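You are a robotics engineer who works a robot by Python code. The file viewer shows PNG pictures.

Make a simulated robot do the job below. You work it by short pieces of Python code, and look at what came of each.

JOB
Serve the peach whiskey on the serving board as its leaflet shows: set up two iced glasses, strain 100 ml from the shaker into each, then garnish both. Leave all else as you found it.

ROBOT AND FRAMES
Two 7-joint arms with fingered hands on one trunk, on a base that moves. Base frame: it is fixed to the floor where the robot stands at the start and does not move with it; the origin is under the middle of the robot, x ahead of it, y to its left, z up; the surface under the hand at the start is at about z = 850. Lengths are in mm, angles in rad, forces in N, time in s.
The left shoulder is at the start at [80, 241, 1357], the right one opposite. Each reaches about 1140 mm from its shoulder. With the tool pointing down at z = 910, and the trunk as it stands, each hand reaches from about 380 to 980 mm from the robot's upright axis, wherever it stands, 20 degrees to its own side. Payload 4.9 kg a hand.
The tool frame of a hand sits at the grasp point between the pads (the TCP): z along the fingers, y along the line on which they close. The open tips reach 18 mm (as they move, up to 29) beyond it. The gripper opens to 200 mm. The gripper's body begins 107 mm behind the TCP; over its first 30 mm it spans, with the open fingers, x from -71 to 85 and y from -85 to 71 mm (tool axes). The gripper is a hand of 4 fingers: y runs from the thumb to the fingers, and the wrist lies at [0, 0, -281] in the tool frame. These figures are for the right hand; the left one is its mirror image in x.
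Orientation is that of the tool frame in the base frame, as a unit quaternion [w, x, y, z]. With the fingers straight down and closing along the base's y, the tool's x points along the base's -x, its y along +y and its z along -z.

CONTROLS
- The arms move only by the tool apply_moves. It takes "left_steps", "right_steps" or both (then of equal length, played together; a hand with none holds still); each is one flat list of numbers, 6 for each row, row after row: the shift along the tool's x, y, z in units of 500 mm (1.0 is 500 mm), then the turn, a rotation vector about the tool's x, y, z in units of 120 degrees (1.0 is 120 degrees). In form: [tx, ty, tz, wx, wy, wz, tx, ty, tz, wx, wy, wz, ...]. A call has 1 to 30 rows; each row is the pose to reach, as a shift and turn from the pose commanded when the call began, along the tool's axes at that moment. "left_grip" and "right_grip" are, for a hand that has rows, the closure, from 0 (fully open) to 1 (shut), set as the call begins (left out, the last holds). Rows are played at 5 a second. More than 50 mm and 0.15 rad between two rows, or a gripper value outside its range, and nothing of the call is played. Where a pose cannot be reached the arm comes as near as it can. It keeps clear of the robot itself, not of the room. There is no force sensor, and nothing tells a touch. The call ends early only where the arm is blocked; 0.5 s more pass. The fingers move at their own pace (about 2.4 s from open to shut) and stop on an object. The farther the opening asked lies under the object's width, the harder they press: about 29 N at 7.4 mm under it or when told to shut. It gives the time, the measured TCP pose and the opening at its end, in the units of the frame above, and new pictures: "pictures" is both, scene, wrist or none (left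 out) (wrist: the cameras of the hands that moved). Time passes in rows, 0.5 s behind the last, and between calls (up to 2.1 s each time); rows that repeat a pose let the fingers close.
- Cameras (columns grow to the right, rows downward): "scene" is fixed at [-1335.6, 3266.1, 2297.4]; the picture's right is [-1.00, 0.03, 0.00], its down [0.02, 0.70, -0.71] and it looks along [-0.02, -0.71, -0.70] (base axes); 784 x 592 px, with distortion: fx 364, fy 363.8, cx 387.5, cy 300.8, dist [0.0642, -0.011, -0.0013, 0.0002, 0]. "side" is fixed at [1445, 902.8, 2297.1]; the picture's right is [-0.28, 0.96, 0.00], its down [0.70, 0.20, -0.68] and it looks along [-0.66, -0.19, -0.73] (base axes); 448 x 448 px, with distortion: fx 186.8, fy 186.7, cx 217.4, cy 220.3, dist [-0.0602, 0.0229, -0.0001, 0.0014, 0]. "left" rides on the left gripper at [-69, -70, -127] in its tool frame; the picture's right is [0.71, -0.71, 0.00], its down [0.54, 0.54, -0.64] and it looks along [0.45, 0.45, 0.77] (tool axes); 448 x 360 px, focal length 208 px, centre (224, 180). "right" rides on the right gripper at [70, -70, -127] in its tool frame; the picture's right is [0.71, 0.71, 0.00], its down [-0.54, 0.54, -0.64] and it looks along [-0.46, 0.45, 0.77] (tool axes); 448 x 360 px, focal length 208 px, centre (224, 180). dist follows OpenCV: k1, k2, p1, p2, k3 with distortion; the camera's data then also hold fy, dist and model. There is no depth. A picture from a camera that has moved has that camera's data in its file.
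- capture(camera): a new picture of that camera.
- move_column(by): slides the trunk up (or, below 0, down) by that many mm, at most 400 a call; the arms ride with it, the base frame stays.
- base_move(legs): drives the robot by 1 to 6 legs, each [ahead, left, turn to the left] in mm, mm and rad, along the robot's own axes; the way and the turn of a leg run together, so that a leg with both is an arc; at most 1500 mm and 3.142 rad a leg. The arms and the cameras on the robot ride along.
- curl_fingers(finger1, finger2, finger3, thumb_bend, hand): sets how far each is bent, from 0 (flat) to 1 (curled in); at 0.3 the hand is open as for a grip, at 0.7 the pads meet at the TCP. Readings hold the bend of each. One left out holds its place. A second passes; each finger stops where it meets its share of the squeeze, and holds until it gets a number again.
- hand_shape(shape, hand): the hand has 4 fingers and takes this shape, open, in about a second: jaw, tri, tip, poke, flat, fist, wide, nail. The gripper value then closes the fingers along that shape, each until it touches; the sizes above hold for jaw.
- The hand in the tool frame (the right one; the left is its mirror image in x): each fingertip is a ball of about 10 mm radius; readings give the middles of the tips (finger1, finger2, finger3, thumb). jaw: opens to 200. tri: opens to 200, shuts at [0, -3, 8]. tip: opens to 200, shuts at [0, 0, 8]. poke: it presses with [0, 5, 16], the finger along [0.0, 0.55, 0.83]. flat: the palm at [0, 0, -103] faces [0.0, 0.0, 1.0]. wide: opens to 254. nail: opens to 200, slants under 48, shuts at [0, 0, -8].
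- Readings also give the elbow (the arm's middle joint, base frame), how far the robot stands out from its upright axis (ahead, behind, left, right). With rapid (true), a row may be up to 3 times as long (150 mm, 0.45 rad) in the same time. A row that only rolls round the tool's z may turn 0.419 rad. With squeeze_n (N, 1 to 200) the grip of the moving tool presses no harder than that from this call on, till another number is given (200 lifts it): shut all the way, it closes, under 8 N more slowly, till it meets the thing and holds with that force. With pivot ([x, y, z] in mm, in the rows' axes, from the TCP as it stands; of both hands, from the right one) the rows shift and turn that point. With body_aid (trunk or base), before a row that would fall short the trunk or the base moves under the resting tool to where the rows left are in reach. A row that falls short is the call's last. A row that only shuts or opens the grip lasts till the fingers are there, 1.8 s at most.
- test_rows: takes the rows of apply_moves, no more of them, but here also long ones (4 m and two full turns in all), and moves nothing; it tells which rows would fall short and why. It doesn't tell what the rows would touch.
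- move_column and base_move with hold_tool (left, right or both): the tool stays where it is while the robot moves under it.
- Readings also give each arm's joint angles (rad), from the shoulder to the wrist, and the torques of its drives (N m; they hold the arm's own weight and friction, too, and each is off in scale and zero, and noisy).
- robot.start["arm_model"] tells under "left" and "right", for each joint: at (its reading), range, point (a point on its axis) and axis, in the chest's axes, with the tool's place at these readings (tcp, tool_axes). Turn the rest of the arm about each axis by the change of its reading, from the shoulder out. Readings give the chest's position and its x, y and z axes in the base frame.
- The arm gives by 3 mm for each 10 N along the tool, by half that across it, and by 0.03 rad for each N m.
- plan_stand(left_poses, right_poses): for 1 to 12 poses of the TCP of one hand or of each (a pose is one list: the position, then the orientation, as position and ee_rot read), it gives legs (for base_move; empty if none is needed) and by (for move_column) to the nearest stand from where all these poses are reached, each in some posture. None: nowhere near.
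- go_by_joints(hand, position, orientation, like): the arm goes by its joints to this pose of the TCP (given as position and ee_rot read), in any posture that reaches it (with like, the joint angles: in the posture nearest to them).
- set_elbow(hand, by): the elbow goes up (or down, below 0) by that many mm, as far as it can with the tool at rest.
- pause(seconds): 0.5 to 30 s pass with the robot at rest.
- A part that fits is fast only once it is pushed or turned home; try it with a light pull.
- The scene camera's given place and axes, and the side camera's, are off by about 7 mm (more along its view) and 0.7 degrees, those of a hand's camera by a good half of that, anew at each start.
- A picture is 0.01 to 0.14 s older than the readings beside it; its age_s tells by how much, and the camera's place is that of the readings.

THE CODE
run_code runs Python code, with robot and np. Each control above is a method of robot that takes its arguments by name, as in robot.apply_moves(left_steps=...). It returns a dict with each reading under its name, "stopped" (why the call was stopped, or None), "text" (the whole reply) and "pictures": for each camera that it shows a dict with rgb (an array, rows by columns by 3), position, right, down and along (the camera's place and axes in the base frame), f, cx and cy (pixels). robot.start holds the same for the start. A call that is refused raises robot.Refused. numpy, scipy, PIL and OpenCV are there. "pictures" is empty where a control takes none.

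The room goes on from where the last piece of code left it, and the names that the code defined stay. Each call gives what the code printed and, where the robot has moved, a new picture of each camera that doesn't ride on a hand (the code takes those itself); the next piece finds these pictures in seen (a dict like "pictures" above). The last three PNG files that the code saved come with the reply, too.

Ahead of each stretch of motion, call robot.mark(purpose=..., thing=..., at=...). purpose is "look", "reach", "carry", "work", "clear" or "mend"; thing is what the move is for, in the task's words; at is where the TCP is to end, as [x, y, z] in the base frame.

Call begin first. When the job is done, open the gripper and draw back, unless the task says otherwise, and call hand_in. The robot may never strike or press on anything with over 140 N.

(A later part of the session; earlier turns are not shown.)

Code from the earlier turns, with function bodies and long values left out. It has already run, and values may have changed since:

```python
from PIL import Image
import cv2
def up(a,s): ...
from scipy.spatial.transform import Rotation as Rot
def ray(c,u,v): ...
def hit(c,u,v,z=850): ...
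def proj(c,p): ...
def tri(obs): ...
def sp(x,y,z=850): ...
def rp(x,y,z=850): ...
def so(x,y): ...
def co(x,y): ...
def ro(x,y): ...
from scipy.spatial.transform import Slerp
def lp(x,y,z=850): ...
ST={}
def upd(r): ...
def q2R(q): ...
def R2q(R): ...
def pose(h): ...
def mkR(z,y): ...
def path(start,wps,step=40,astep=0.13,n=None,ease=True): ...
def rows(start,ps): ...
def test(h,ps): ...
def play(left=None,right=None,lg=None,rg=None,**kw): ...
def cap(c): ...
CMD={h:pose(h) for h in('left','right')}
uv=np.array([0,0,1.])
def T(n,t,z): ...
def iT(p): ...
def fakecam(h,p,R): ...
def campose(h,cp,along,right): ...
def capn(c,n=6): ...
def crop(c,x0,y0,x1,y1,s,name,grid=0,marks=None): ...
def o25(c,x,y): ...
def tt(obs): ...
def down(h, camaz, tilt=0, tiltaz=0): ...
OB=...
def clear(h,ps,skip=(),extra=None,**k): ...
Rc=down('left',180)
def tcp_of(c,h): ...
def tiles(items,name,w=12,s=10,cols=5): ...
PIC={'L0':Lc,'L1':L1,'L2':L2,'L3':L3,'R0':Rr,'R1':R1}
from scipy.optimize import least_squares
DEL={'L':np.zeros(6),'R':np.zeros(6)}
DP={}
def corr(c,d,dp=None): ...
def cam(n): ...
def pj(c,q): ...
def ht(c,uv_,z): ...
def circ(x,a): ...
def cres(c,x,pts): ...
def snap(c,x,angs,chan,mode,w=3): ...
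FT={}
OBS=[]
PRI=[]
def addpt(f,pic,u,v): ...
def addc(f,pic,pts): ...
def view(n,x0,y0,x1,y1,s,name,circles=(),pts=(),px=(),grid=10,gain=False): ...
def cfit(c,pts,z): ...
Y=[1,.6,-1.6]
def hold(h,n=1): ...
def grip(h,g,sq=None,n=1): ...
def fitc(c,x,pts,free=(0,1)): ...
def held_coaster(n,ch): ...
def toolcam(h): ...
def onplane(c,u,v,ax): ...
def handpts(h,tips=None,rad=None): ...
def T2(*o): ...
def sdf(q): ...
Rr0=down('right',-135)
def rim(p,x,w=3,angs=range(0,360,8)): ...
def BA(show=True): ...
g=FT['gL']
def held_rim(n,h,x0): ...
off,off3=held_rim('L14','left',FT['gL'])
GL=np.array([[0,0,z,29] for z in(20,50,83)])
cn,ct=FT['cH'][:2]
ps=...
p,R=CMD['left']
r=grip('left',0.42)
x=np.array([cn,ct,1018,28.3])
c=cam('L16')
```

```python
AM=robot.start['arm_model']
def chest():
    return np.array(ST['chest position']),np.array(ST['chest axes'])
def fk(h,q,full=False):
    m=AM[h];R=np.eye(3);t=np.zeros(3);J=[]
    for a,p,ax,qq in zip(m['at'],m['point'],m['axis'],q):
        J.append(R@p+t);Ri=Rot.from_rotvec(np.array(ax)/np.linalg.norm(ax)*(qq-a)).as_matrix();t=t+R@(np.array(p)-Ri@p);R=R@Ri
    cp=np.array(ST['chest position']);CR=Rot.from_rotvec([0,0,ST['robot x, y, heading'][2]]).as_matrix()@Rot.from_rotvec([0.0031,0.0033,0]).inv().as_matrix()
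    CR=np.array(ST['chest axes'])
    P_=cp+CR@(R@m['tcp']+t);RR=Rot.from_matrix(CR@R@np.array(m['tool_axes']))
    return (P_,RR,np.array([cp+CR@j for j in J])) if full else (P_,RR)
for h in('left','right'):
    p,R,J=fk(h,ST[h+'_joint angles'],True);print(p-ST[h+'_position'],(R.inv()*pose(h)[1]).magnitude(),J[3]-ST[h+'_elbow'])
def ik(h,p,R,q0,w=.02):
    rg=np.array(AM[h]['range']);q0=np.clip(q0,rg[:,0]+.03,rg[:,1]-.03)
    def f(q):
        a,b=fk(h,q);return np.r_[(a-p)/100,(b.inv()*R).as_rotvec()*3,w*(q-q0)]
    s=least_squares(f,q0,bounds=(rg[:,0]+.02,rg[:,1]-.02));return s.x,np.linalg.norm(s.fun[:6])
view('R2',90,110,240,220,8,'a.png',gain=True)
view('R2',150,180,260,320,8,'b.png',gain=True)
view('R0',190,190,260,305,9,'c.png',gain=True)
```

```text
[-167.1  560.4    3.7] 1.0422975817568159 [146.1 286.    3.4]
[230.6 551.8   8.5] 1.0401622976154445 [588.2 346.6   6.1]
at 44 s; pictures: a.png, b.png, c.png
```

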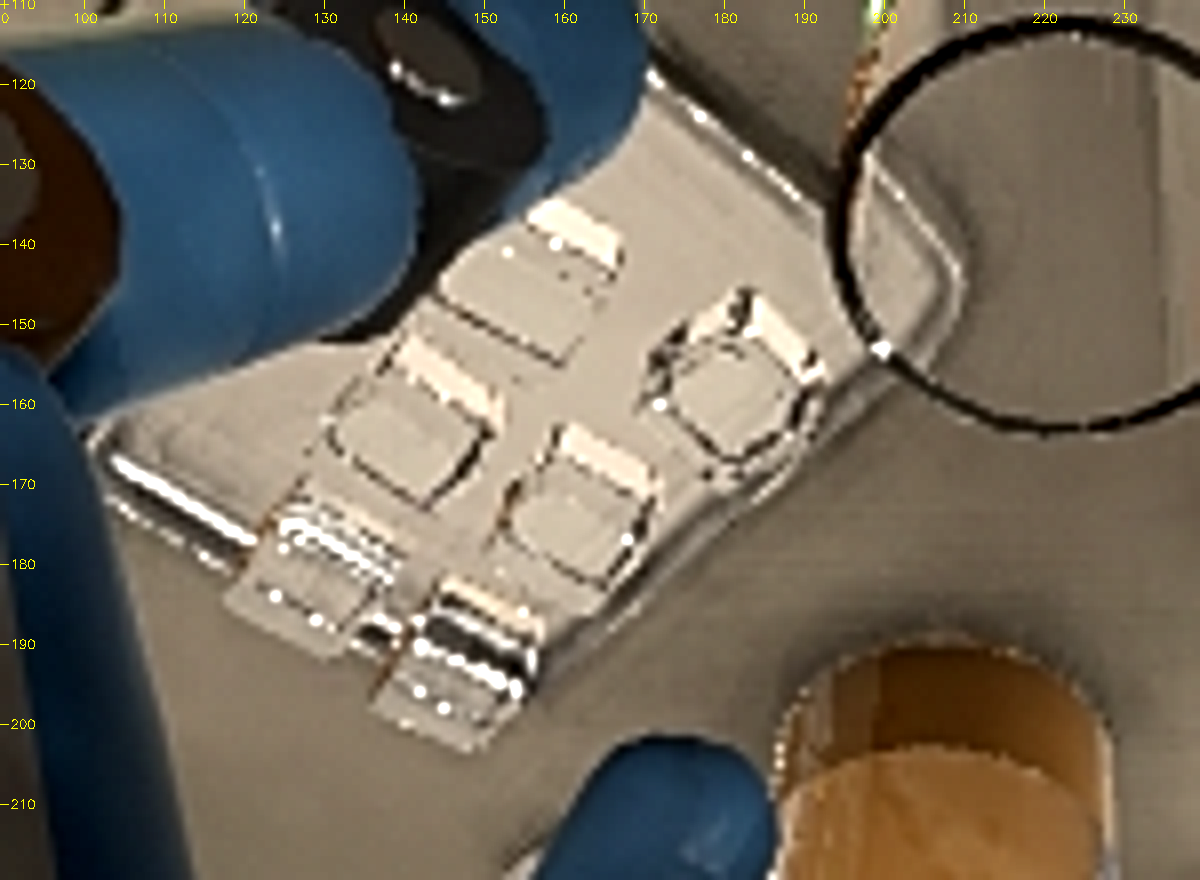

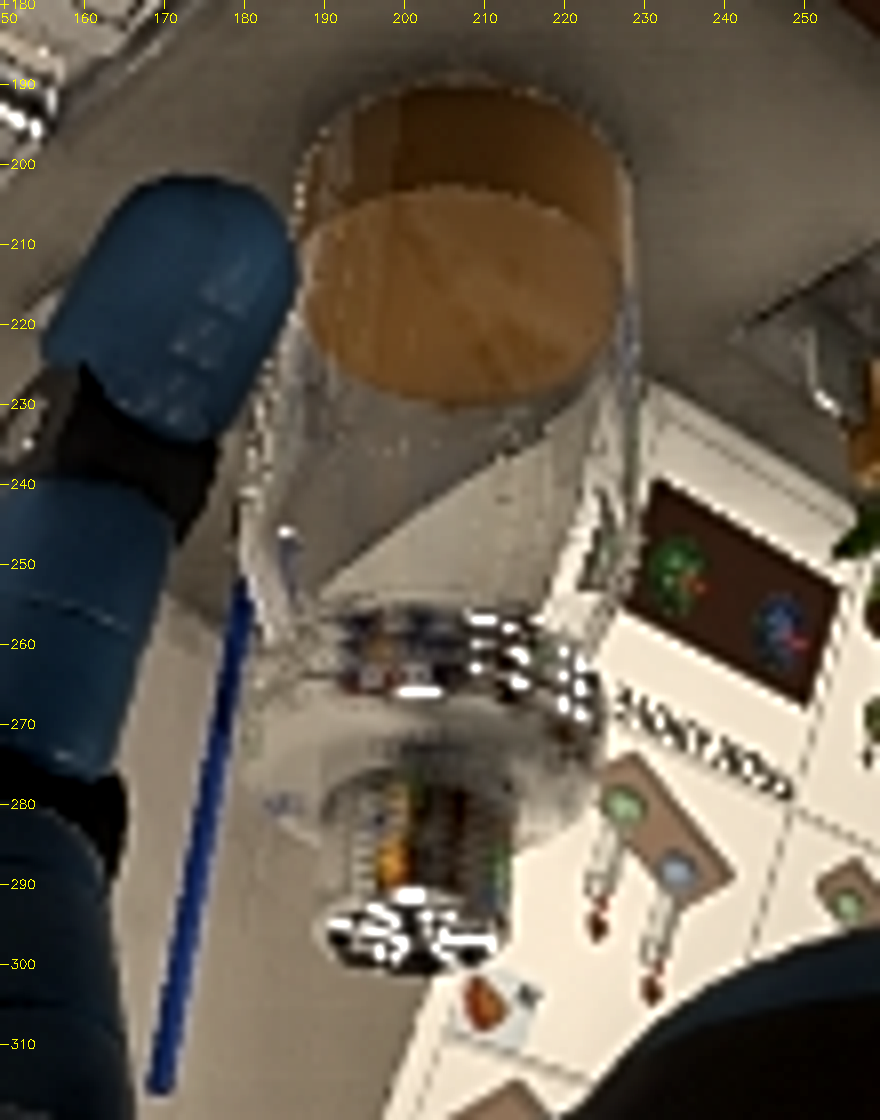

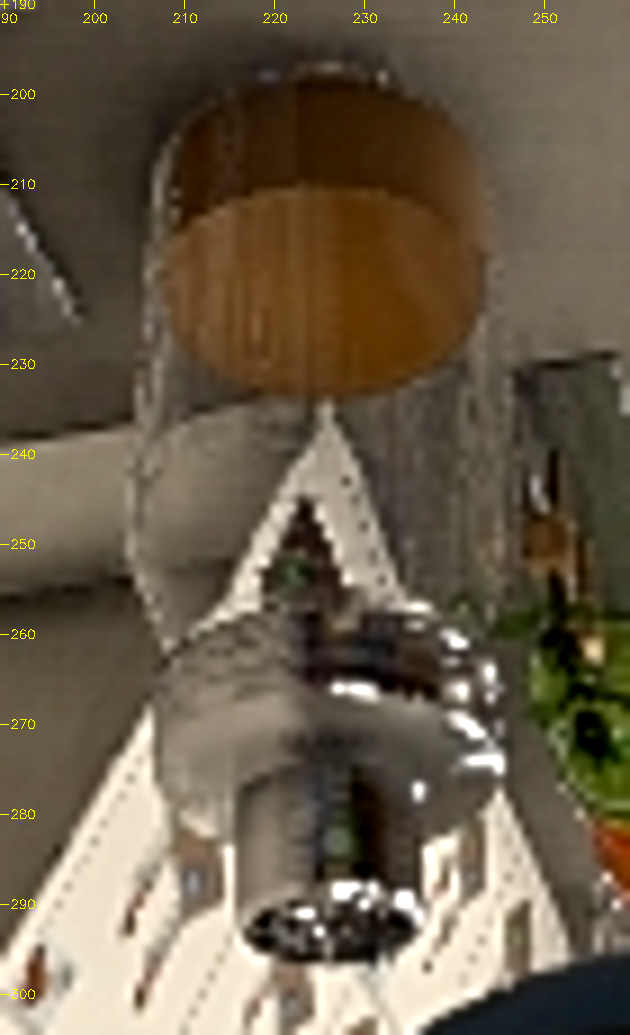

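```python
def fk(h,q,full=False):
    m=AM[h];R=np.eye(3);t=np.zeros(3);J=[]
    for a,p,ax,qq in zip(m['at'],m['point'],m['axis'],q):
        J.append(R@p+t);Ri=Rot.from_rotvec(np.array(ax)/np.linalg.norm(ax)*(qq-a)).as_matrix();t=t+R@(np.array(p)-Ri@p);R=R@Ri
    cp=np.array(ST['chest position']);CR=np.array(ST['chest axes']).T
    P_=cp+CR@(R@m['tcp']+t);RR=Rot.from_matrix(CR@R@np.array(m['tool_axes']).T)
    return (P_,RR,np.array([cp+CR@j for j in J])) if full else (P_,RR)
for h in('left','right'):
    p,R,J=fk(h,ST[h+'_joint angles'],True);print(p-ST[h+'_position'],(R.inv()*pose(h)[1]).magnitude(),J[3]-ST[h+'_elbow'])
def multifit(x,obs,free=(0,1,2,3)):
    x=np.array(x,float);fr=list(free)
    def f(y):
        z=x.copy();z[fr]=y;return np.concatenate([cres(cam(p),z,np.array(pts,float)) for p,pts in obs])
    s=least_squares(f,x[fr],loss='soft_l1',f_scale=.4);x[fr]=s.x;return x,float(np.sqrt(np.mean(s.fun**2)))
liq,e=multifit([750,247,900,38],[('R2',[[187.3,215],[193,205.3],[206,202.5],[219,205.3],[226.8,216],[220,227],[206,230.3],[193,226]]),('R0',[[207.5,222],[214,212.3],[225.5,210.3],[237,213],[243.3,222],[237,231.3],[225.5,233.8],[213,230.7]])]);print('liquid top',liq,e)
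print('liquid bottom',multifit(liq-[0,0,45,0],[('R2',[[192,194],[198,191],[207,189.8],[216,191.3],[223,196]]),('R0',[[212,202],[218,199],[226,198],[234,199.5],[240,203.5]])],(2,3)))
spout,e=multifit([750,247,1050,17],[('R2',[[189.3,296],[194,292],[201,290.5],[209,292],[213,296.3],[209,300.3],[201,301.5],[193,299.8]]),('R0',[[215.8,291.5],[220,288.3],[226,287.3],[233,288.5],[236.7,292],[233,295.5],[226,296.5],[219,295]])]);print('spout',spout,e)
prof=[(850,42),(900,42),(950,42),(970,42),(995,35),(1010,35),(1020,17),(spout[2],spout[3])]
cs=[np.r_[liq[:2],z,r] for z,r in prof]
view('R2',150,180,260,320,8,'b.png',gain=True,circles=cs)
print('blue straw top',T2(('R2',169.5,315.5),('R0',173.5,301.5)))
def ortho(n,n0,n1,t0,t1,z,s):
    c=cam(n) if isinstance(n,str) else n
    nn,tt_=np.meshgrid(np.arange(n1,n0,-1/s),np.arange(t1,t0,-1/s),indexing='ij')
    uv_=pj(c,np.c_[nn.ravel(),tt_.ravel(),np.full(nn.size,z)]).astype(np.float32)
    a=cv2.remap(c['rgb'],uv_[:,0].reshape(nn.shape),uv_[:,1].reshape(nn.shape),cv2.INTER_CUBIC)
    lo,hi=np.percentile(a,2),np.percentile(a,98);a=np.clip((a-lo)*235./(hi-lo),0,255).astype(np.uint8)
    for x in range(-(-int(n0)//20)*20,int(n1),20):
        Y_=int((n1-x)*s);cv2.line(a,(0,Y_),(10,Y_),(255,255,0),1);cv2.putText(a,str(x),(12,Y_+4),0,.4,(255,255,0),1)
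    for x in range(-(-int(t0)//20)*20,int(t1),20):
        X=int((t1-x)*s);cv2.line(a,(X,0),(X,10),(255,255,0),1);cv2.putText(a,str(x),(X-12,22),0,.4,(255,255,0),1)
    return a
Image.fromarray(np.hstack([ortho(p,640,830,30,160,880,3.6) for p in('R0','R1','R2')])).save('a.png')
```

```text
[-1.8  5.5  1.1] 0.003411643831389092 [2.8 0.9 0.6]
[-1.6  4.1  3.5] 0.00581653951504888 [3.6 2.9 0.2]
liquid top [746.3 232.5 896.5  42.3] 0.4653808571441282
liquid bottom (array([746.3, 232.5, 859.8,  43.3]), 0.31486068765631064)
spout [ 745.7  233.1 1049.2   18.4] 0.2630062614055877
blue straw top (array([ 854.4,  252.6, 1046.9]), [[-0.0, 0.2], [0.0, -0.2]])
at 44 s; pictures: b.png, a.png
```

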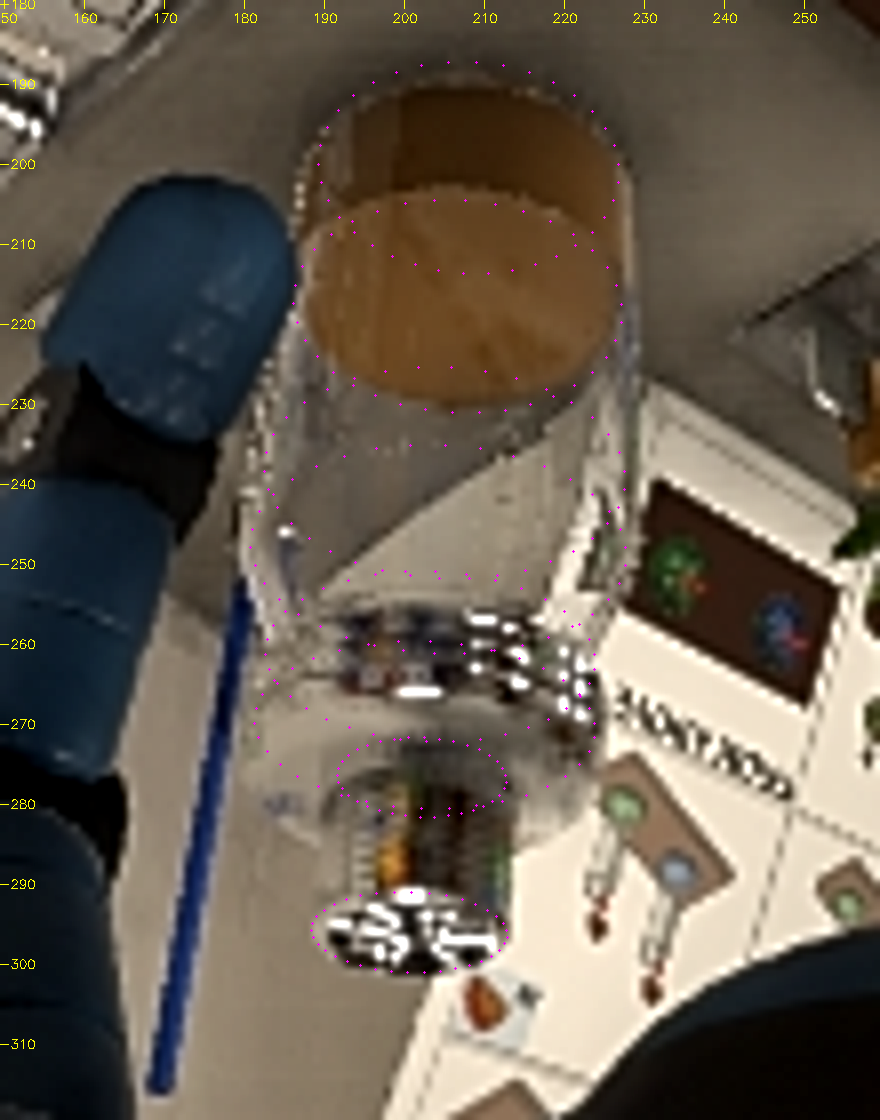

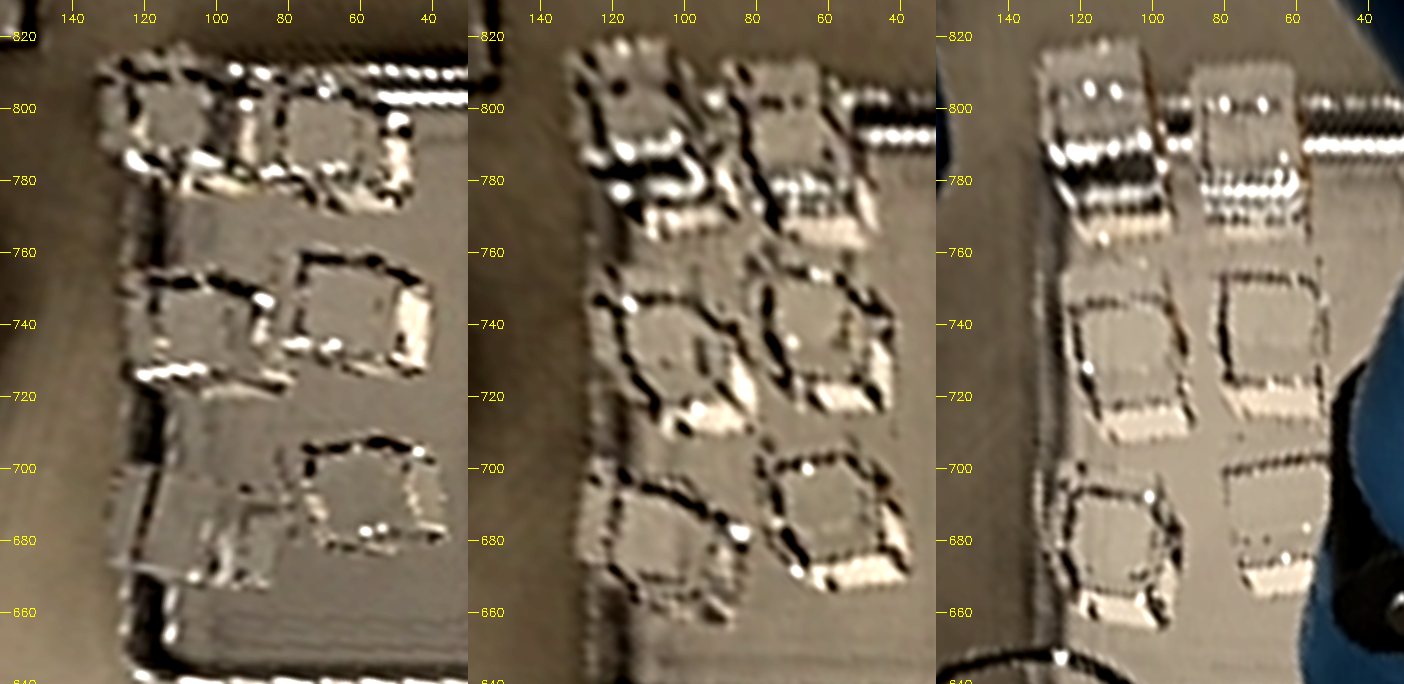

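```python
OB['shaker']=(746,233,46,1050);OB['straw1']=(846,188,6,1048);OB['straw2']=(854,252,6,1048);OB['glassH']=(565.4,494.4,30,1017)
az=np.radians(-62)
al=T(np.cos(az),np.sin(az),0)
pw,Rw=campose('left',T(372,790,1000),al,np.cross(uv,al))
print(iT(pw),iT(Rw.apply([0,0,1]))*100,[np.round(iT(pw+Rw.apply(x))) for x in [[110,0,8],[0,110,8],[-110,0,8],[0,-110,8]]])
print(pj(fakecam('left',pw,Rw),[[565,494,880],[565,494,1017],[563,315,880],[563,315,1017]]))
print(clear('left',[(pw,Rw)],rad=110))
def showik(h,p,R,q0):
    q,e=ik(h,p,R,np.array(q0,float));J=fk(h,q,True)[2]
    print([round(float(x),2) for x in q],'err %.3f'%e,'elbow',np.round(iT(J[3])),'wrist',np.round(iT(J[5])));return q
for q0 in(ST['left_joint angles'],[1.2,1.3,-1.5,2.2,1.3,-1.6,0.5],[1.2,1.0,-1.8,2.2,1.3,-1.6,0.5],[.3,.3,0,2.2,0,-1.8,0],[.3,.2,0,2.2,0,-1.8,-2]): showik('left',pw,Rw,q0)
```

```text
[446.7 648.  993.4] [ 35.9 -67.6 -64.4] [array([ 542.,  635., 1048.]), array([ 404.,  562., 1048.]), array([357., 650., 929.]), array([495., 723., 929.])]
[[242.6 108.9]
 [242.6 190. ]
 [201.8 130.8]
 [201.8 186.9]]
{}
[-1.07, 1.07, 2.05, 2.53, -0.28, -1.99, -2.98] err 1.654 elbow [ 297.  254. 1126.] wrist [ 345.  664. 1167.]
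[1.85, 1.5, -2.04, 2.33, 1.91, -0.62, -1.77] err 0.002 elbow [  -8. 1010. 1304.] wrist [ 346.  838. 1174.]
[1.85, 1.5, -2.04, 2.33, 1.91, -0.62, -1.77] err 0.002 elbow [  -8. 1010. 1304.] wrist [ 346.  838. 1174.]
[-0.97, -0.36, 1.57, 2.33, 1.37, -1.87, -1.69] err 0.001 elbow [ 24. 725. 937.] wrist [ 346.  838. 1174.]
[-0.97, -0.31, 1.6, 2.33, 1.35, -1.92, -1.7] err 0.001 elbow [ 36. 709. 930.] wrist [ 346.  838. 1174.]
at 44 s; pictures: none, as the robot has not moved
```

```python
def jpath(h,q0,q1):
    a=fk(h,q0)[0];b=fk(h,q1)[0];dev=0;zm=1e9;E=[]
    for s in np.linspace(0,1,21):
        p,R,J=fk(h,q0+(q1-q0)*s,True);u=np.clip((p-a)@(b-a)/max((b-a)@(b-a),1e-6),0,1);dev=max(dev,np.linalg.norm(p-a-u*(b-a)));zm=min(zm,p[2]);E.append(np.round(iT(J[3])))
    print('  dev %.0f zmin %.0f'%(dev,zm),E[10])
def follow(h,ps,q):
    q=np.array(q,float)
    for p,R in ps:q,e=ik(h,p,R,q,.01)
    J=fk(h,q,True)[2];print([round(float(x),2) for x in q],'err %.3f'%e,'elbow',np.round(iT(J[3])),'wrist',np.round(iT(J[5])));return q
def watch(cp,azd,eld,top=False):
    a,e=np.radians(azd),np.radians(eld);al=T(np.cos(a)*np.cos(e),np.sin(a)*np.cos(e),np.sin(e))
    return campose('left',T(*cp),al,np.cross(uv,al)*(-1 if top else 1))
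for nm,W in dict(top=watch((372,790,1075),-62,-40,True),top2=watch((420,850,1075),-72,-40,True),bot=watch((420,850,1000),-72,0),bot2=watch((420,850,1040),-72,-15)).items():
    ps=path(CMD['left'],[(T(566,496,1060),Rc),(T(520,640,1090),Slerp([0,1],Rot.concatenate([Rc,W[1]]))(.4)),W])
    print(nm,iT(W[0]),len(ps),clear('left',ps,rad=80));follow('left',ps,ST['left_joint angles']);print(test('left',ps)[:600])
```

```text
top [432.3 678.1 976.9] 22 {'mint': (53, 0), 'glassH': (39, 0), 'table': (50, 21)}
[0.4, 1.66, 2.55, 2.0, -1.73, -1.99, -1.13] err 0.481 elbow [ 483.  771. 1363.] wrist [ 302.  933. 1027.]
left hand would fall short: row 21, 22 (row 21: joint 3, 6 at its end (1 is at the shoulder); short by 19.0 mm and 0.14 rad; another posture of the arm reaches the last pose; with body_aid the robot looks for a place from which the rows are in reach)
left fingertips at the last pose, as now bent (base frame): [[760.0, 363.0, 1025.0], [760.0, 363.0, 930.0], [665.0, 366.0, 930.0], [665.0, 366.0, 1025.0]]
top2 [460.  729.3 976.9] 21 {'mint': (53, 0), 'glassH': (39, 0), 'table': (50, 20)}
[0.44, 1.67, 2.55, 1.77, -1.82, -1.99, -1.0] err 0.446 elbow [ 475.  786. 1365.] wrist [ 368.  992. 1020.]
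left hand would fall short: row 20, 21 (row 20: joint 3, 6 at its end (1 is at the shoulder); short by 19.0 mm and 0.14 rad; another posture of the arm reaches the last pose; with body_aid the robot looks for a place from which the rows are in reach)
left fingertips at the last pose, as now bent (base frame): [[807.0, 386.0, 1025.0], [807.0, 385.0, 930.0], [715.0, 405.0, 930.0], [714.0, 405.0, 1025.0]]
bot [468.9 697.2 993.4] 15 {'mint': (53, 0), 'glassH': (39, 0)}
[-1.01, 0.89, 1.97, 2.39, -0.19, -1.99, -2.98] err 2.079 elbow [ 292.  307. 1063.] wrist [ 380.  705. 1141.]
left hand would fall short: row 9, 10, 11, 12, 13, 14, 15 (row 9: joint 6, 7 at its end (1 is at the shoulder); short by 15.0 mm and 0.122 rad; another posture of the arm reaches the last pose; with body_aid the robot looks for a place from which the rows are in reach)
left fingertips at the last pose, as now bent (base frame): [[713.0, 404.0, 952.0], [700.0, 345.0, 1025.0], [793.0, 325.0, 1025.0], [806.0, 385.0, 953.0]]
bot2 [466.7 704.  992.1] 14 {'mint': (53, 0), 'glassH': (39, 0)}
[-0.99, 0.87, 1.79, 2.39, -0.48, -1.99, -2.98] err 1.711 elbow [ 299.  314. 1062.] wrist [ 413.  694. 1184.]
left hand would fall short: row 9, 10, 11, 12, 13, 14 (row 9: joint 6, 7 at its end (1 is at the shoulder); short by 20.0 mm and 0.122 rad; another posture of the arm reaches the last pose; with body_aid the robot looks for a place from which the rows are in reach)
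left fingertips at the last pose, as now bent (base frame): [[716.0, 421.0, 959.0], [700.0, 345.0, 1013.0], [793.0, 326.0, 1013.0], [809.0, 401.0, 959.0]]
at 44 s; pictures: scene, side
```

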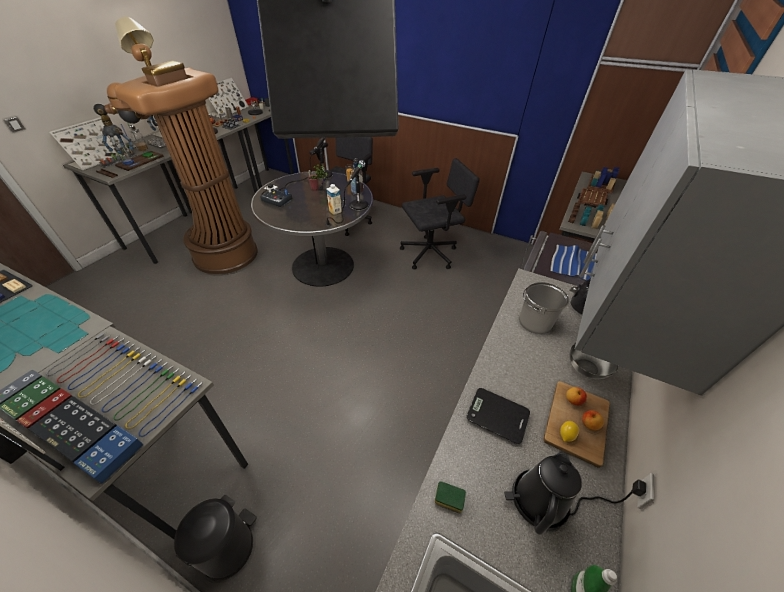

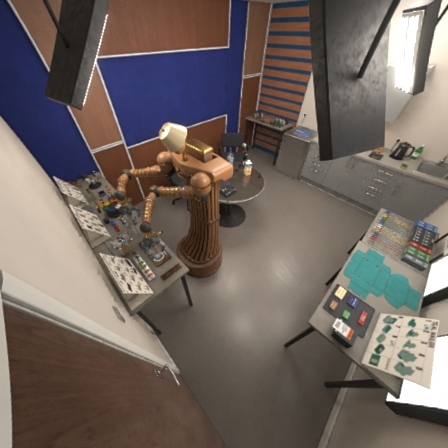

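```python
W=watch((420,850,1000),-72,0)
for S0 in([540,760,1120],[600,850,1120],[650,900,1150]):
    ps=path(CMD['left'],[(T(566,496,1060),Rc),(T(*S0),Rc)]);print(S0);q0=follow('left',ps,ST['left_joint angles'])
    for e in([469,760,1120],[560,850,1120]):
        for g in([1.5,1.3,-1.8,2.0,1.8,-.8,-1.7],[-.5,0,1.0,2.2,1.3,-1.8,-1.7],[.6,.5,-.8,2.0,1.5,-1.3,-1.7]):
            q1=showik('left',T(*e),W[1],g);jpath('left',q0,q1)
```

```text
[540, 760, 1120]
[-0.61, 1.57, 1.46, 2.1, -1.62, -1.66, -2.29] err 0.000 elbow [ 471.  353. 1360.] wrist [ 540.  760. 1401.]
[1.85, 1.59, -1.72, 2.07, 2.37, -1.07, -2.1] err 0.001 elbow [  -5. 1014. 1360.] wrist [ 403.  964. 1301.]
  dev 839 zmin 1120 [ 445.  830. 1401.]
[-1.37, -0.92, 1.93, 2.07, 1.89, -1.7, -1.72] err 0.000 elbow [  43.  937. 1096.] wrist [ 403.  964. 1301.]
  dev 288 zmin 839 [190. 480. 931.]
[1.58, 0.68, -0.89, 2.07, 1.76, -1.99, -1.64] err 0.000 elbow [ 107.  874. 1024.] wrist [ 403.  964. 1301.]
  dev 516 zmin 1120 [ 445.  781. 1198.]
[1.66, 1.38, -1.51, 1.68, 2.22, -1.38, -2.09] err 0.000 elbow [  81. 1015. 1276.] wrist [ 494. 1054. 1301.]
  dev 735 zmin 1120 [ 468.  798. 1355.]
[1.38, 0.83, -0.76, 1.68, 1.69, -1.99, -1.85] err 0.001 elbow [ 174.  912. 1077.] wrist [ 494. 1054. 1301.]
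  dev 469 zmin 1120 [ 473.  749. 1230.]
[1.38, 0.83, -0.76, 1.68, 1.69, -1.99, -1.85] err 0.000 elbow [ 174.  912. 1078.] wrist [ 494. 1054. 1301.]
  dev 469 zmin 1120 [ 473.  749. 1231.]
[600, 850, 1120]
[-0.38, 1.58, 1.48, 1.83, -1.6, -1.66, -2.24] err 0.000 elbow [ 510.  447. 1362.] wrist [ 600.  850. 1401.]
[1.85, 1.59, -1.72, 2.07, 2.37, -1.07, -2.1] err 0.001 elbow [  -5. 1014. 1360.] wrist [ 403.  964. 1301.]
  dev 831 zmin 1120 [ 413.  869. 1403.]
[-1.37, -0.92, 1.93, 2.07, 1.89, -1.7, -1.72] err 0.000 elbow [  43.  937. 1096.] wrist [ 403.  964. 1301.]
  dev 347 zmin 778 [200. 492. 931.]
[1.58, 0.68, -0.89, 2.07, 1.76, -1.99, -1.64] err 0.000 elbow [ 107.  874. 1024.] wrist [ 403.  964. 1301.]
  dev 472 zmin 1120 [ 419.  822. 1199.]
[1.66, 1.38, -1.51, 1.68, 2.22, -1.38, -2.09] err 0.000 elbow [  81. 1015. 1276.] wrist [ 494. 1054. 1301.]
  dev 711 zmin 1120 [ 440.  841. 1356.]
[1.38, 0.83, -0.76, 1.68, 1.69, -1.99, -1.85] err 0.001 elbow [ 174.  912. 1077.] wrist [ 494. 1054. 1301.]
  dev 454 zmin 1120 [ 451.  793. 1232.]
[1.38, 0.83, -0.76, 1.68, 1.69, -1.99, -1.85] err 0.000 elbow [ 174.  912. 1078.] wrist [ 494. 1054. 1301.]
  dev 454 zmin 1120 [ 451.  793. 1232.]
[650, 900, 1150]
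[-0.24, 1.63, 1.46, 1.59, -1.63, -1.68, -2.14] err 0.000 elbow [ 523.  508. 1385.] wrist [ 650.  900. 1431.]
[1.85, 1.59, -1.72, 2.07, 2.37, -1.07, -2.1] err 0.001 elbow [  -5. 1014. 1360.] wrist [ 403.  964. 1301.]
  dev 799 zmin 1120 [ 391.  891. 1414.]
[-1.37, -0.92, 1.93, 2.07, 1.89, -1.7, -1.72] err 0.000 elbow [  43.  937. 1096.] wrist [ 403.  964. 1301.]
  dev 404 zmin 731 [213. 493. 935.]
[1.58, 0.68, -0.89, 2.07, 1.76, -1.99, -1.64] err 0.000 elbow [ 107.  874. 1024.] wrist [ 403.  964. 1301.]
  dev 431 zmin 1120 [ 404.  847. 1210.]
[1.66, 1.38, -1.51, 1.68, 2.22, -1.38, -2.09] err 0.000 elbow [  81. 1015. 1276.] wrist [ 494. 1054. 1301.]
  dev 661 zmin 1120 [ 420.  865. 1368.]
[1.38, 0.83, -0.76, 1.68, 1.69, -1.99, -1.85] err 0.001 elbow [ 174.  912. 1077.] wrist [ 494. 1054. 1301.]
  dev 399 zmin 1120 [ 437.  820. 1243.]
[1.38, 0.83, -0.76, 1.68, 1.69, -1.99, -1.85] err 0.000 elbow [ 174.  912. 1078.] wrist [ 494. 1054. 1301.]
  dev 399 zmin 1120 [ 437.  820. 1243.]
at 44 s; pictures: none, as the robot has not moved
```

```python
Rf=down('left',165)
pl=path(CMD['left'],[(T(566,496,1050),Rc),(T(545,620,1085),Rc),(T(500,1000,1010),Rf)],step=45)
g=FT['gR']
pr=path(CMD['right'],[(T(g[0]-.5,g[1]-1,963),Rr0)],n=8)
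print(len(pl),clear('left',pl,rad=70),test('left',pl),clear('right',pr,rad=60))
robot.mark(purpose="reach",thing="the second glass",at=list(pr[-1][0]))
r=play(left=pl,right=pr,rg=0.52)
W=watch((420,850,1000),-72,0)
pw2=W[0]+T(-35,130,70)
q1=showik('left',pw2,W[1],[1.6,1.2,-1.4,2.0,2.0,-1.3,-1.9])
robot.mark(purpose="clear",thing="the left arm, to make room for the right one",at=list(pw2))
try:
    r=upd(robot.go_by_joints(hand='left',position=[float(x) for x in pw2],orientation=R2q(W[1]),like=[float(x) for x in q1]));print(r['text']);CMD['left']=(pw2,W[1])
except robot.Refused as e: print('refused',e)
```

```text
16 {'glassH': (29, 0)} every row is in reach
left fingertips at the last pose, as now bent (base frame): [[865.0, 618.0, 1002.0], [932.0, 551.0, 1002.0], [999.0, 618.0, 1002.0], [932.0, 685.0, 1002.0]] {'glassR': (17, 7)}
left t 47.9 pos [ 931.5  619.4 1012.5] err [-1.5  3.4  2.5] rot err 0.003 open 114.9 q [-0.058, 1.435, 1.588, 1.801, -1.431, -1.587, -2.793] elbow [746.6, 248.3, 1294.7]
right t 47.9 pos [ 530.1 -199.   962.9] err [ 0.8  1.7 -0.1] rot err 0.003 open 95.0 q [1.042, 1.297, -1.67, 2.142, 1.285, -1.634, -0.466] elbow [160.2, -389.9, 1232.1]
[1.85, 0.78, -1.16, 1.96, 1.8, -1.89, -1.89] err 0.000 elbow [  25.  901. 1050.] wrist [ 368. 1031. 1244.]
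time: 58.9
left_position: [790.8, 500.4, 1063.8]
left_ee_rot: [0.404, 0.797, -0.433, 0.12]
left_opening: 115.0
left_shape: jaw
left_bend: [0.47, 0.47, 0.47, 0.47]
left_fingertips: [[-66.4, -0.2, 7.5], [-0.7, 67.0, 8.0], [66.9, 0.1, 7.4], [-0.5, -67.2, 8.3]]
left_joint angles: [1.857, 0.794, -1.168, 1.95, 1.808, -1.887, -1.906]
left_joint torques: [-1.83, 16.17, 12.93, 6.89, 0.82, 1.19, 0.38]
left_elbow: [468.0, 767.1, 1054.0]
right_position: [529.8, -197.8, 963.3]
right_ee_rot: [-0.001, 0.257, 0.966, 0.0]
right_opening: 95.0
right_shape: jaw
right_bend: [0.51, 0.51, 0.51, 0.51]
right_fingertips: [[57.5, 0.2, 8.0], [0.8, 57.1, 7.8], [-56.6, -0.6, 8.1], [0.4, -56.9, 8.1]]
right_joint angles: [1.04, 1.297, -1.672, 2.136, 1.285, -1.634, -0.469]
right_joint torques: [-0.08, 26.06, 15.08, 3.41, 0.22, -0.18, 0.08]
right_elbow: [160.2, -389.9, 1232.1]
trunk travel left (down, up): [-375.0, 465.0]
robot x, y, heading: [164.0, 284.9, -0.517]
stands out: [658.0, 300.0, 765.0, 671.0]
chest position: [167.1, 286.2, 1356.6]
chest axes: [[0.8674, -0.4976, -0.0029], [0.4976, 0.8674, -0.0008], [0.0029, -0.0007, 1.0]]
at 59 s; pictures: scene, side
```

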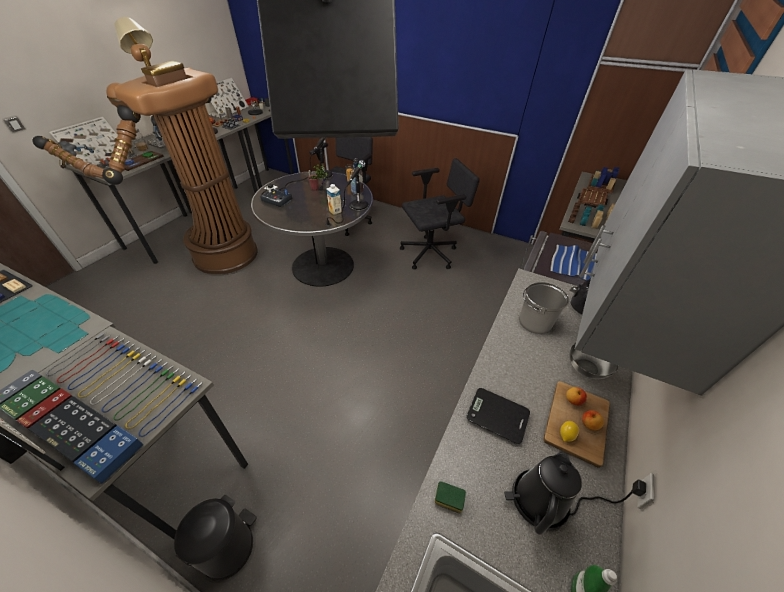

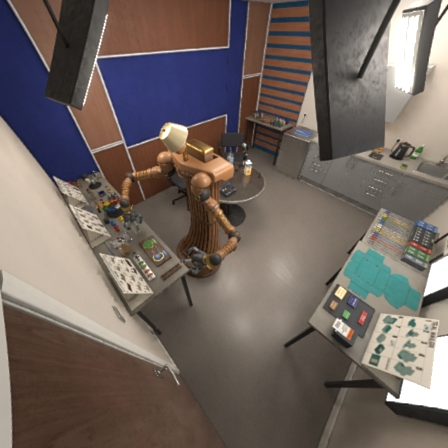

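```python
robot.mark(purpose="reach",thing="the second glass",at=list(CMD['right'][0]))
r=grip('right',1,15);print(r['right_fingertips'])
PIC['R3']=capn('right',3);PIC['L17']=capn('left',2)
off,off3=held_rim('R3','right',FT['gR']);print(off,off3)
view('R3',0,0,448,360,3,'a.png',grid=20,circles=[FT['gR']])
view('L17',0,0,448,360,3,'b.png',grid=20,circles=[FT['gH'],FT['gR']])
```

```text
right t 60.9 pos [ 529.7 -198.   962.8] err [ 0.4  2.7 -0.2] rot err 0.003 open 56.3 q [1.04, 1.295, -1.672, 2.136, 1.285, -1.634, -0.469] elbow [156.8, -389.8, 1231.0]
[[35.5, 0.0, 7.7], [0.5, 36.1, 7.6], [-39.1, -0.1, 7.7], [-0.5, -38.0, 7.7]]
[ 1.5  0.5 29.6] [ 1.   0.2 30.3]
at 61 s; pictures: scene, side, a.png, b.png
```

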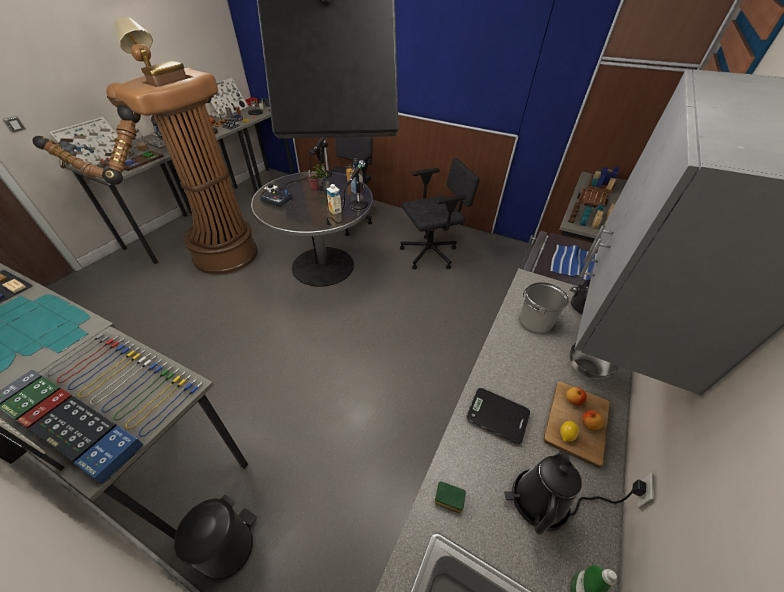

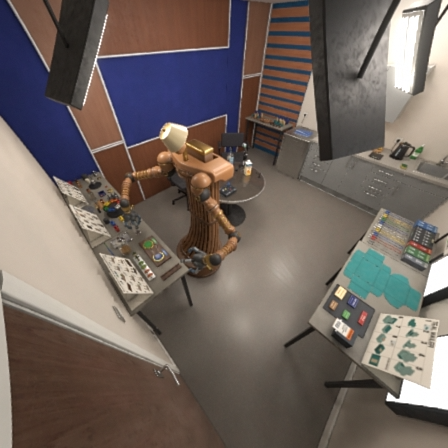

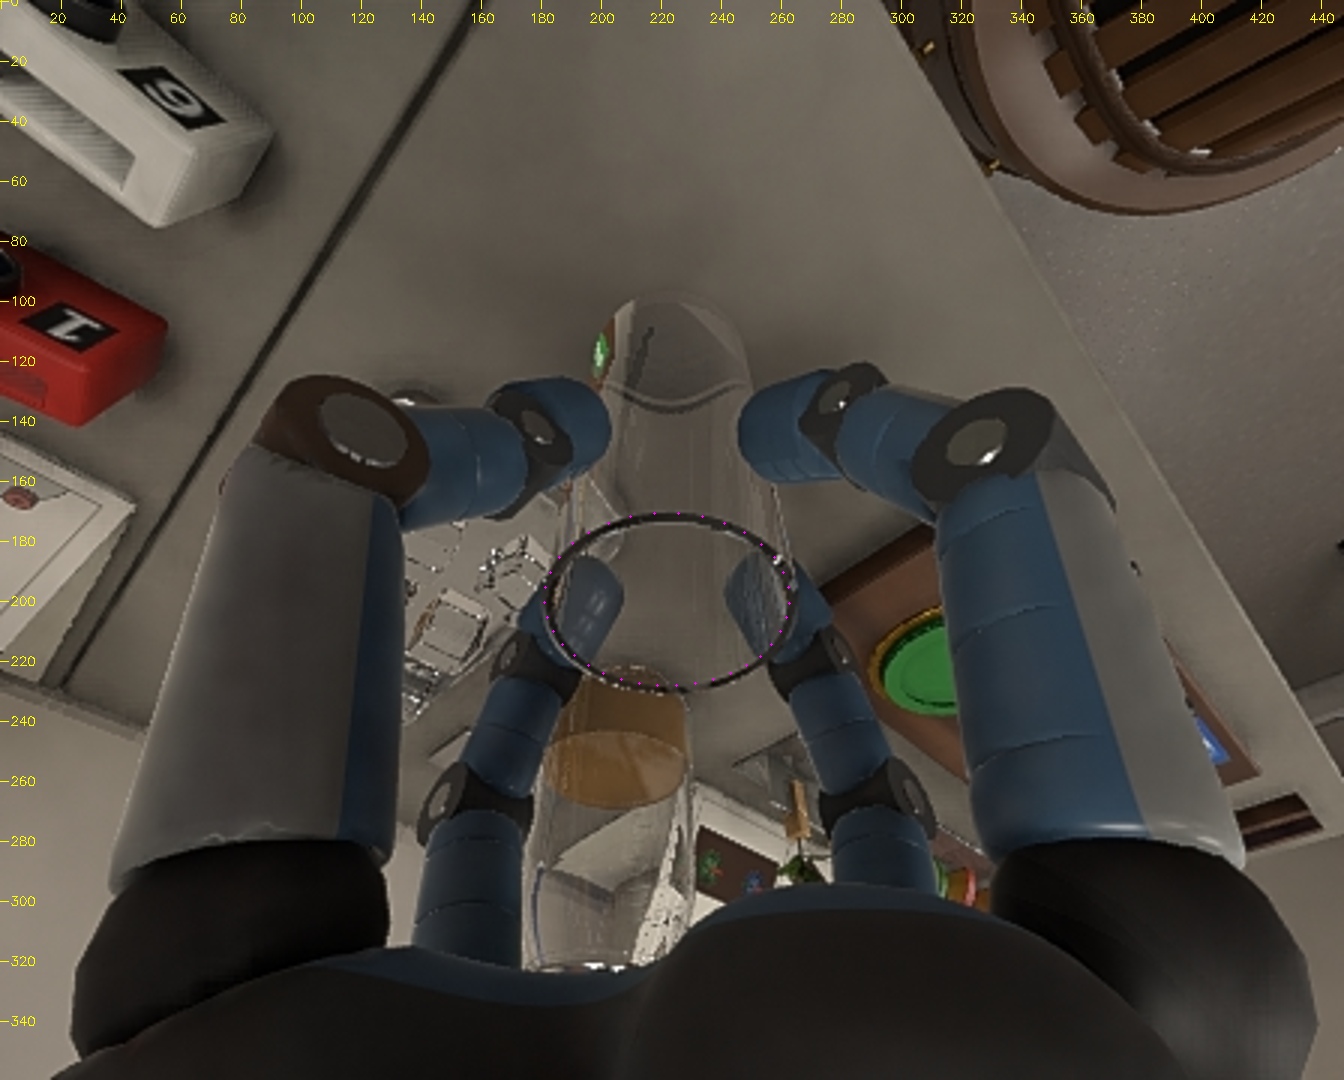

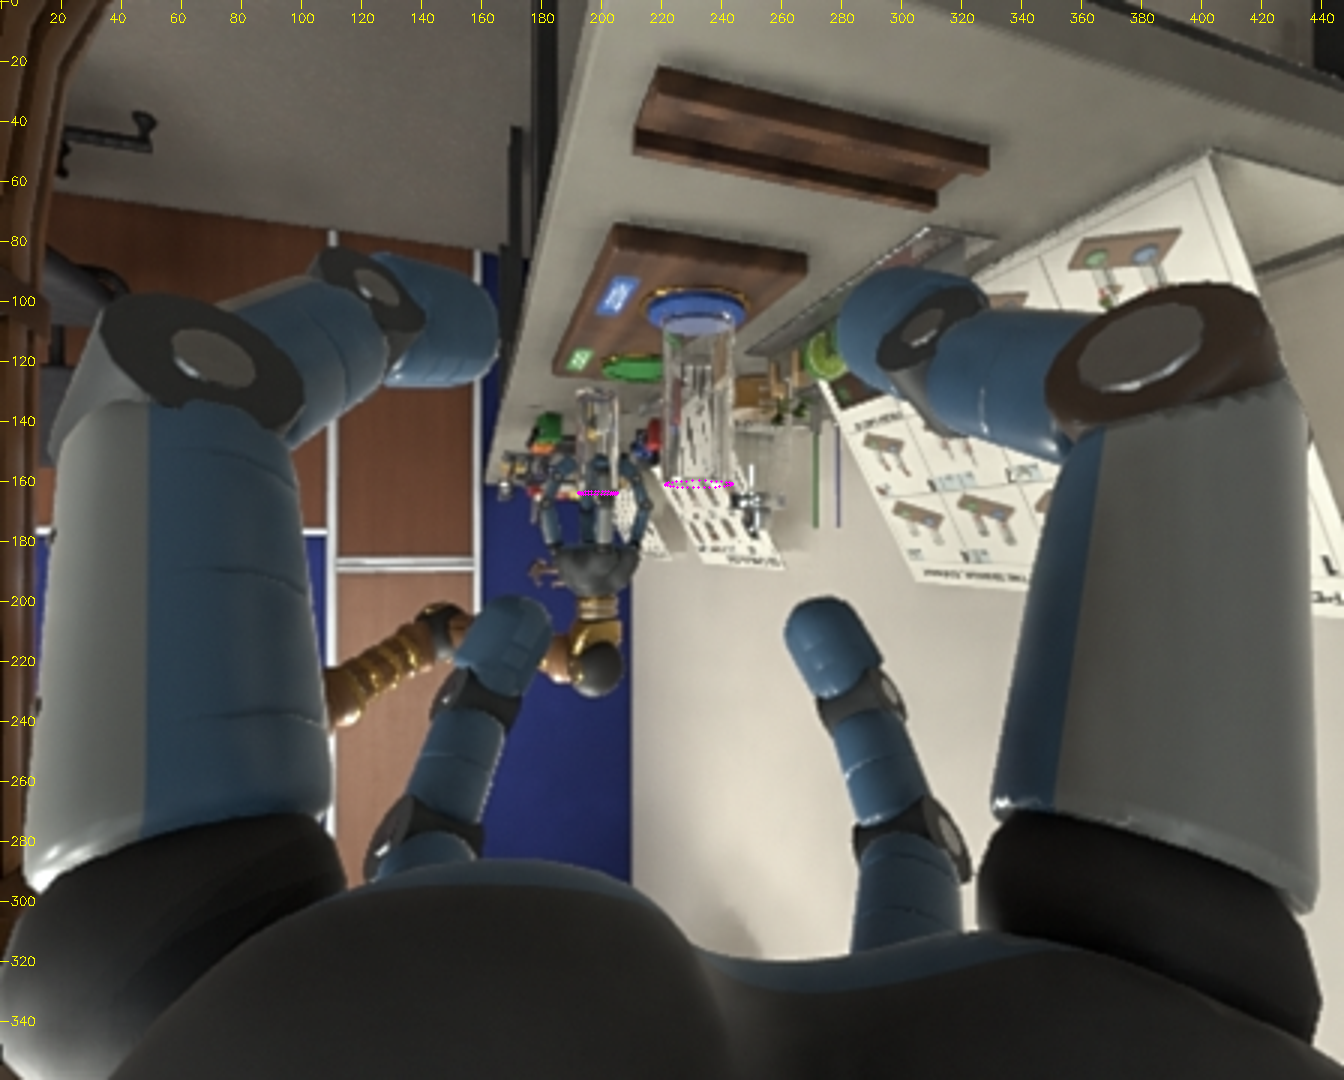

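```python
del OB['glassR']
cn,ct=FT['cG'][:2];tn,tt_=cn-1.2,ct-.4
p0=iT(CMD['right'][0])
pr=path(CMD['right'],[(T(p0[0],p0[1]+3,995),Rr0),(T(560,190,1035),Rr0),(T(tn,tt_-12,1022),Rr0),(T(tn,tt_,999),Rr0)],step=30)
W=watch((390,810,1005),-66,0)
pl=path(CMD['left'],[W],n=len(pr))
print(len(pr),clear('right',pr,extra=GL),test('left',pl),clear('left',pl,rad=110))
robot.mark(purpose="carry",thing="the second glass",at=list(T(cn,ct,989)))
r=play(left=pl,right=pr,lg=0.0)
PIC['R4']=capn('right',3);PIC['L18']=capn('left',3);p=iT(tcp_of(PIC['R4'],'right')[0]);off,off3=held_rim('R4','right',np.r_[p+off,28.3]);print(p,off,off3)
view('R4',130,60,320,240,6,'a.png',circles=[FT['cG'],np.r_[FT['cG'][:3],31.7],np.r_[p+off,28.3],np.r_[p+off-[0,0,141.5],29]])
view('L18',170,90,280,210,9,'b.png',circles=[FT['cG'],FT['gH'],np.r_[p+off,28.3],np.r_[p+off-[0,0,141.5],29]])
```

```text
11 {'table': (20, 0), 'board': (14, 10), 'mint': (59, 10)} left hand would fall short: row 10, 11 (row 10: joint 1, 6 at its end (1 is at the shoulder); short by 18.0 mm and 0.017 rad; another posture of the arm reaches the last pose; with body_aid the robot looks for a place from which the rows are in reach)
left fingertips at the last pose, as now bent (base frame): [[681.0, 376.0, 957.0], [674.0, 315.0, 1030.0], [769.0, 306.0, 1030.0], [775.0, 366.0, 957.0]] {}
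left t 63.8 pos [ 735.5  366.5 1007.6] err [10.2 19.5  9.2] rot err 0.012 open 199.0 q [1.876, 0.342, -1.206, 2.229, 1.44, -2.009, -1.744] elbow [427.0, 609.8, 941.2]
right t 63.8 pos [ 642.   -13.  1014.3] err [-1.7 -4.1 15.3] rot err 0.003 open 56.3 q [0.534, 1.332, -1.543, 2.016, 1.365, -1.696, -0.106] elbow [364.4, -318.5, 1251.9]
[ 561.8  309.5 1011.8] [ 1.5  1.  29.6] [ 1.   0.6 30.3]
at 64 s; pictures: scene, side, a.png, b.png
```

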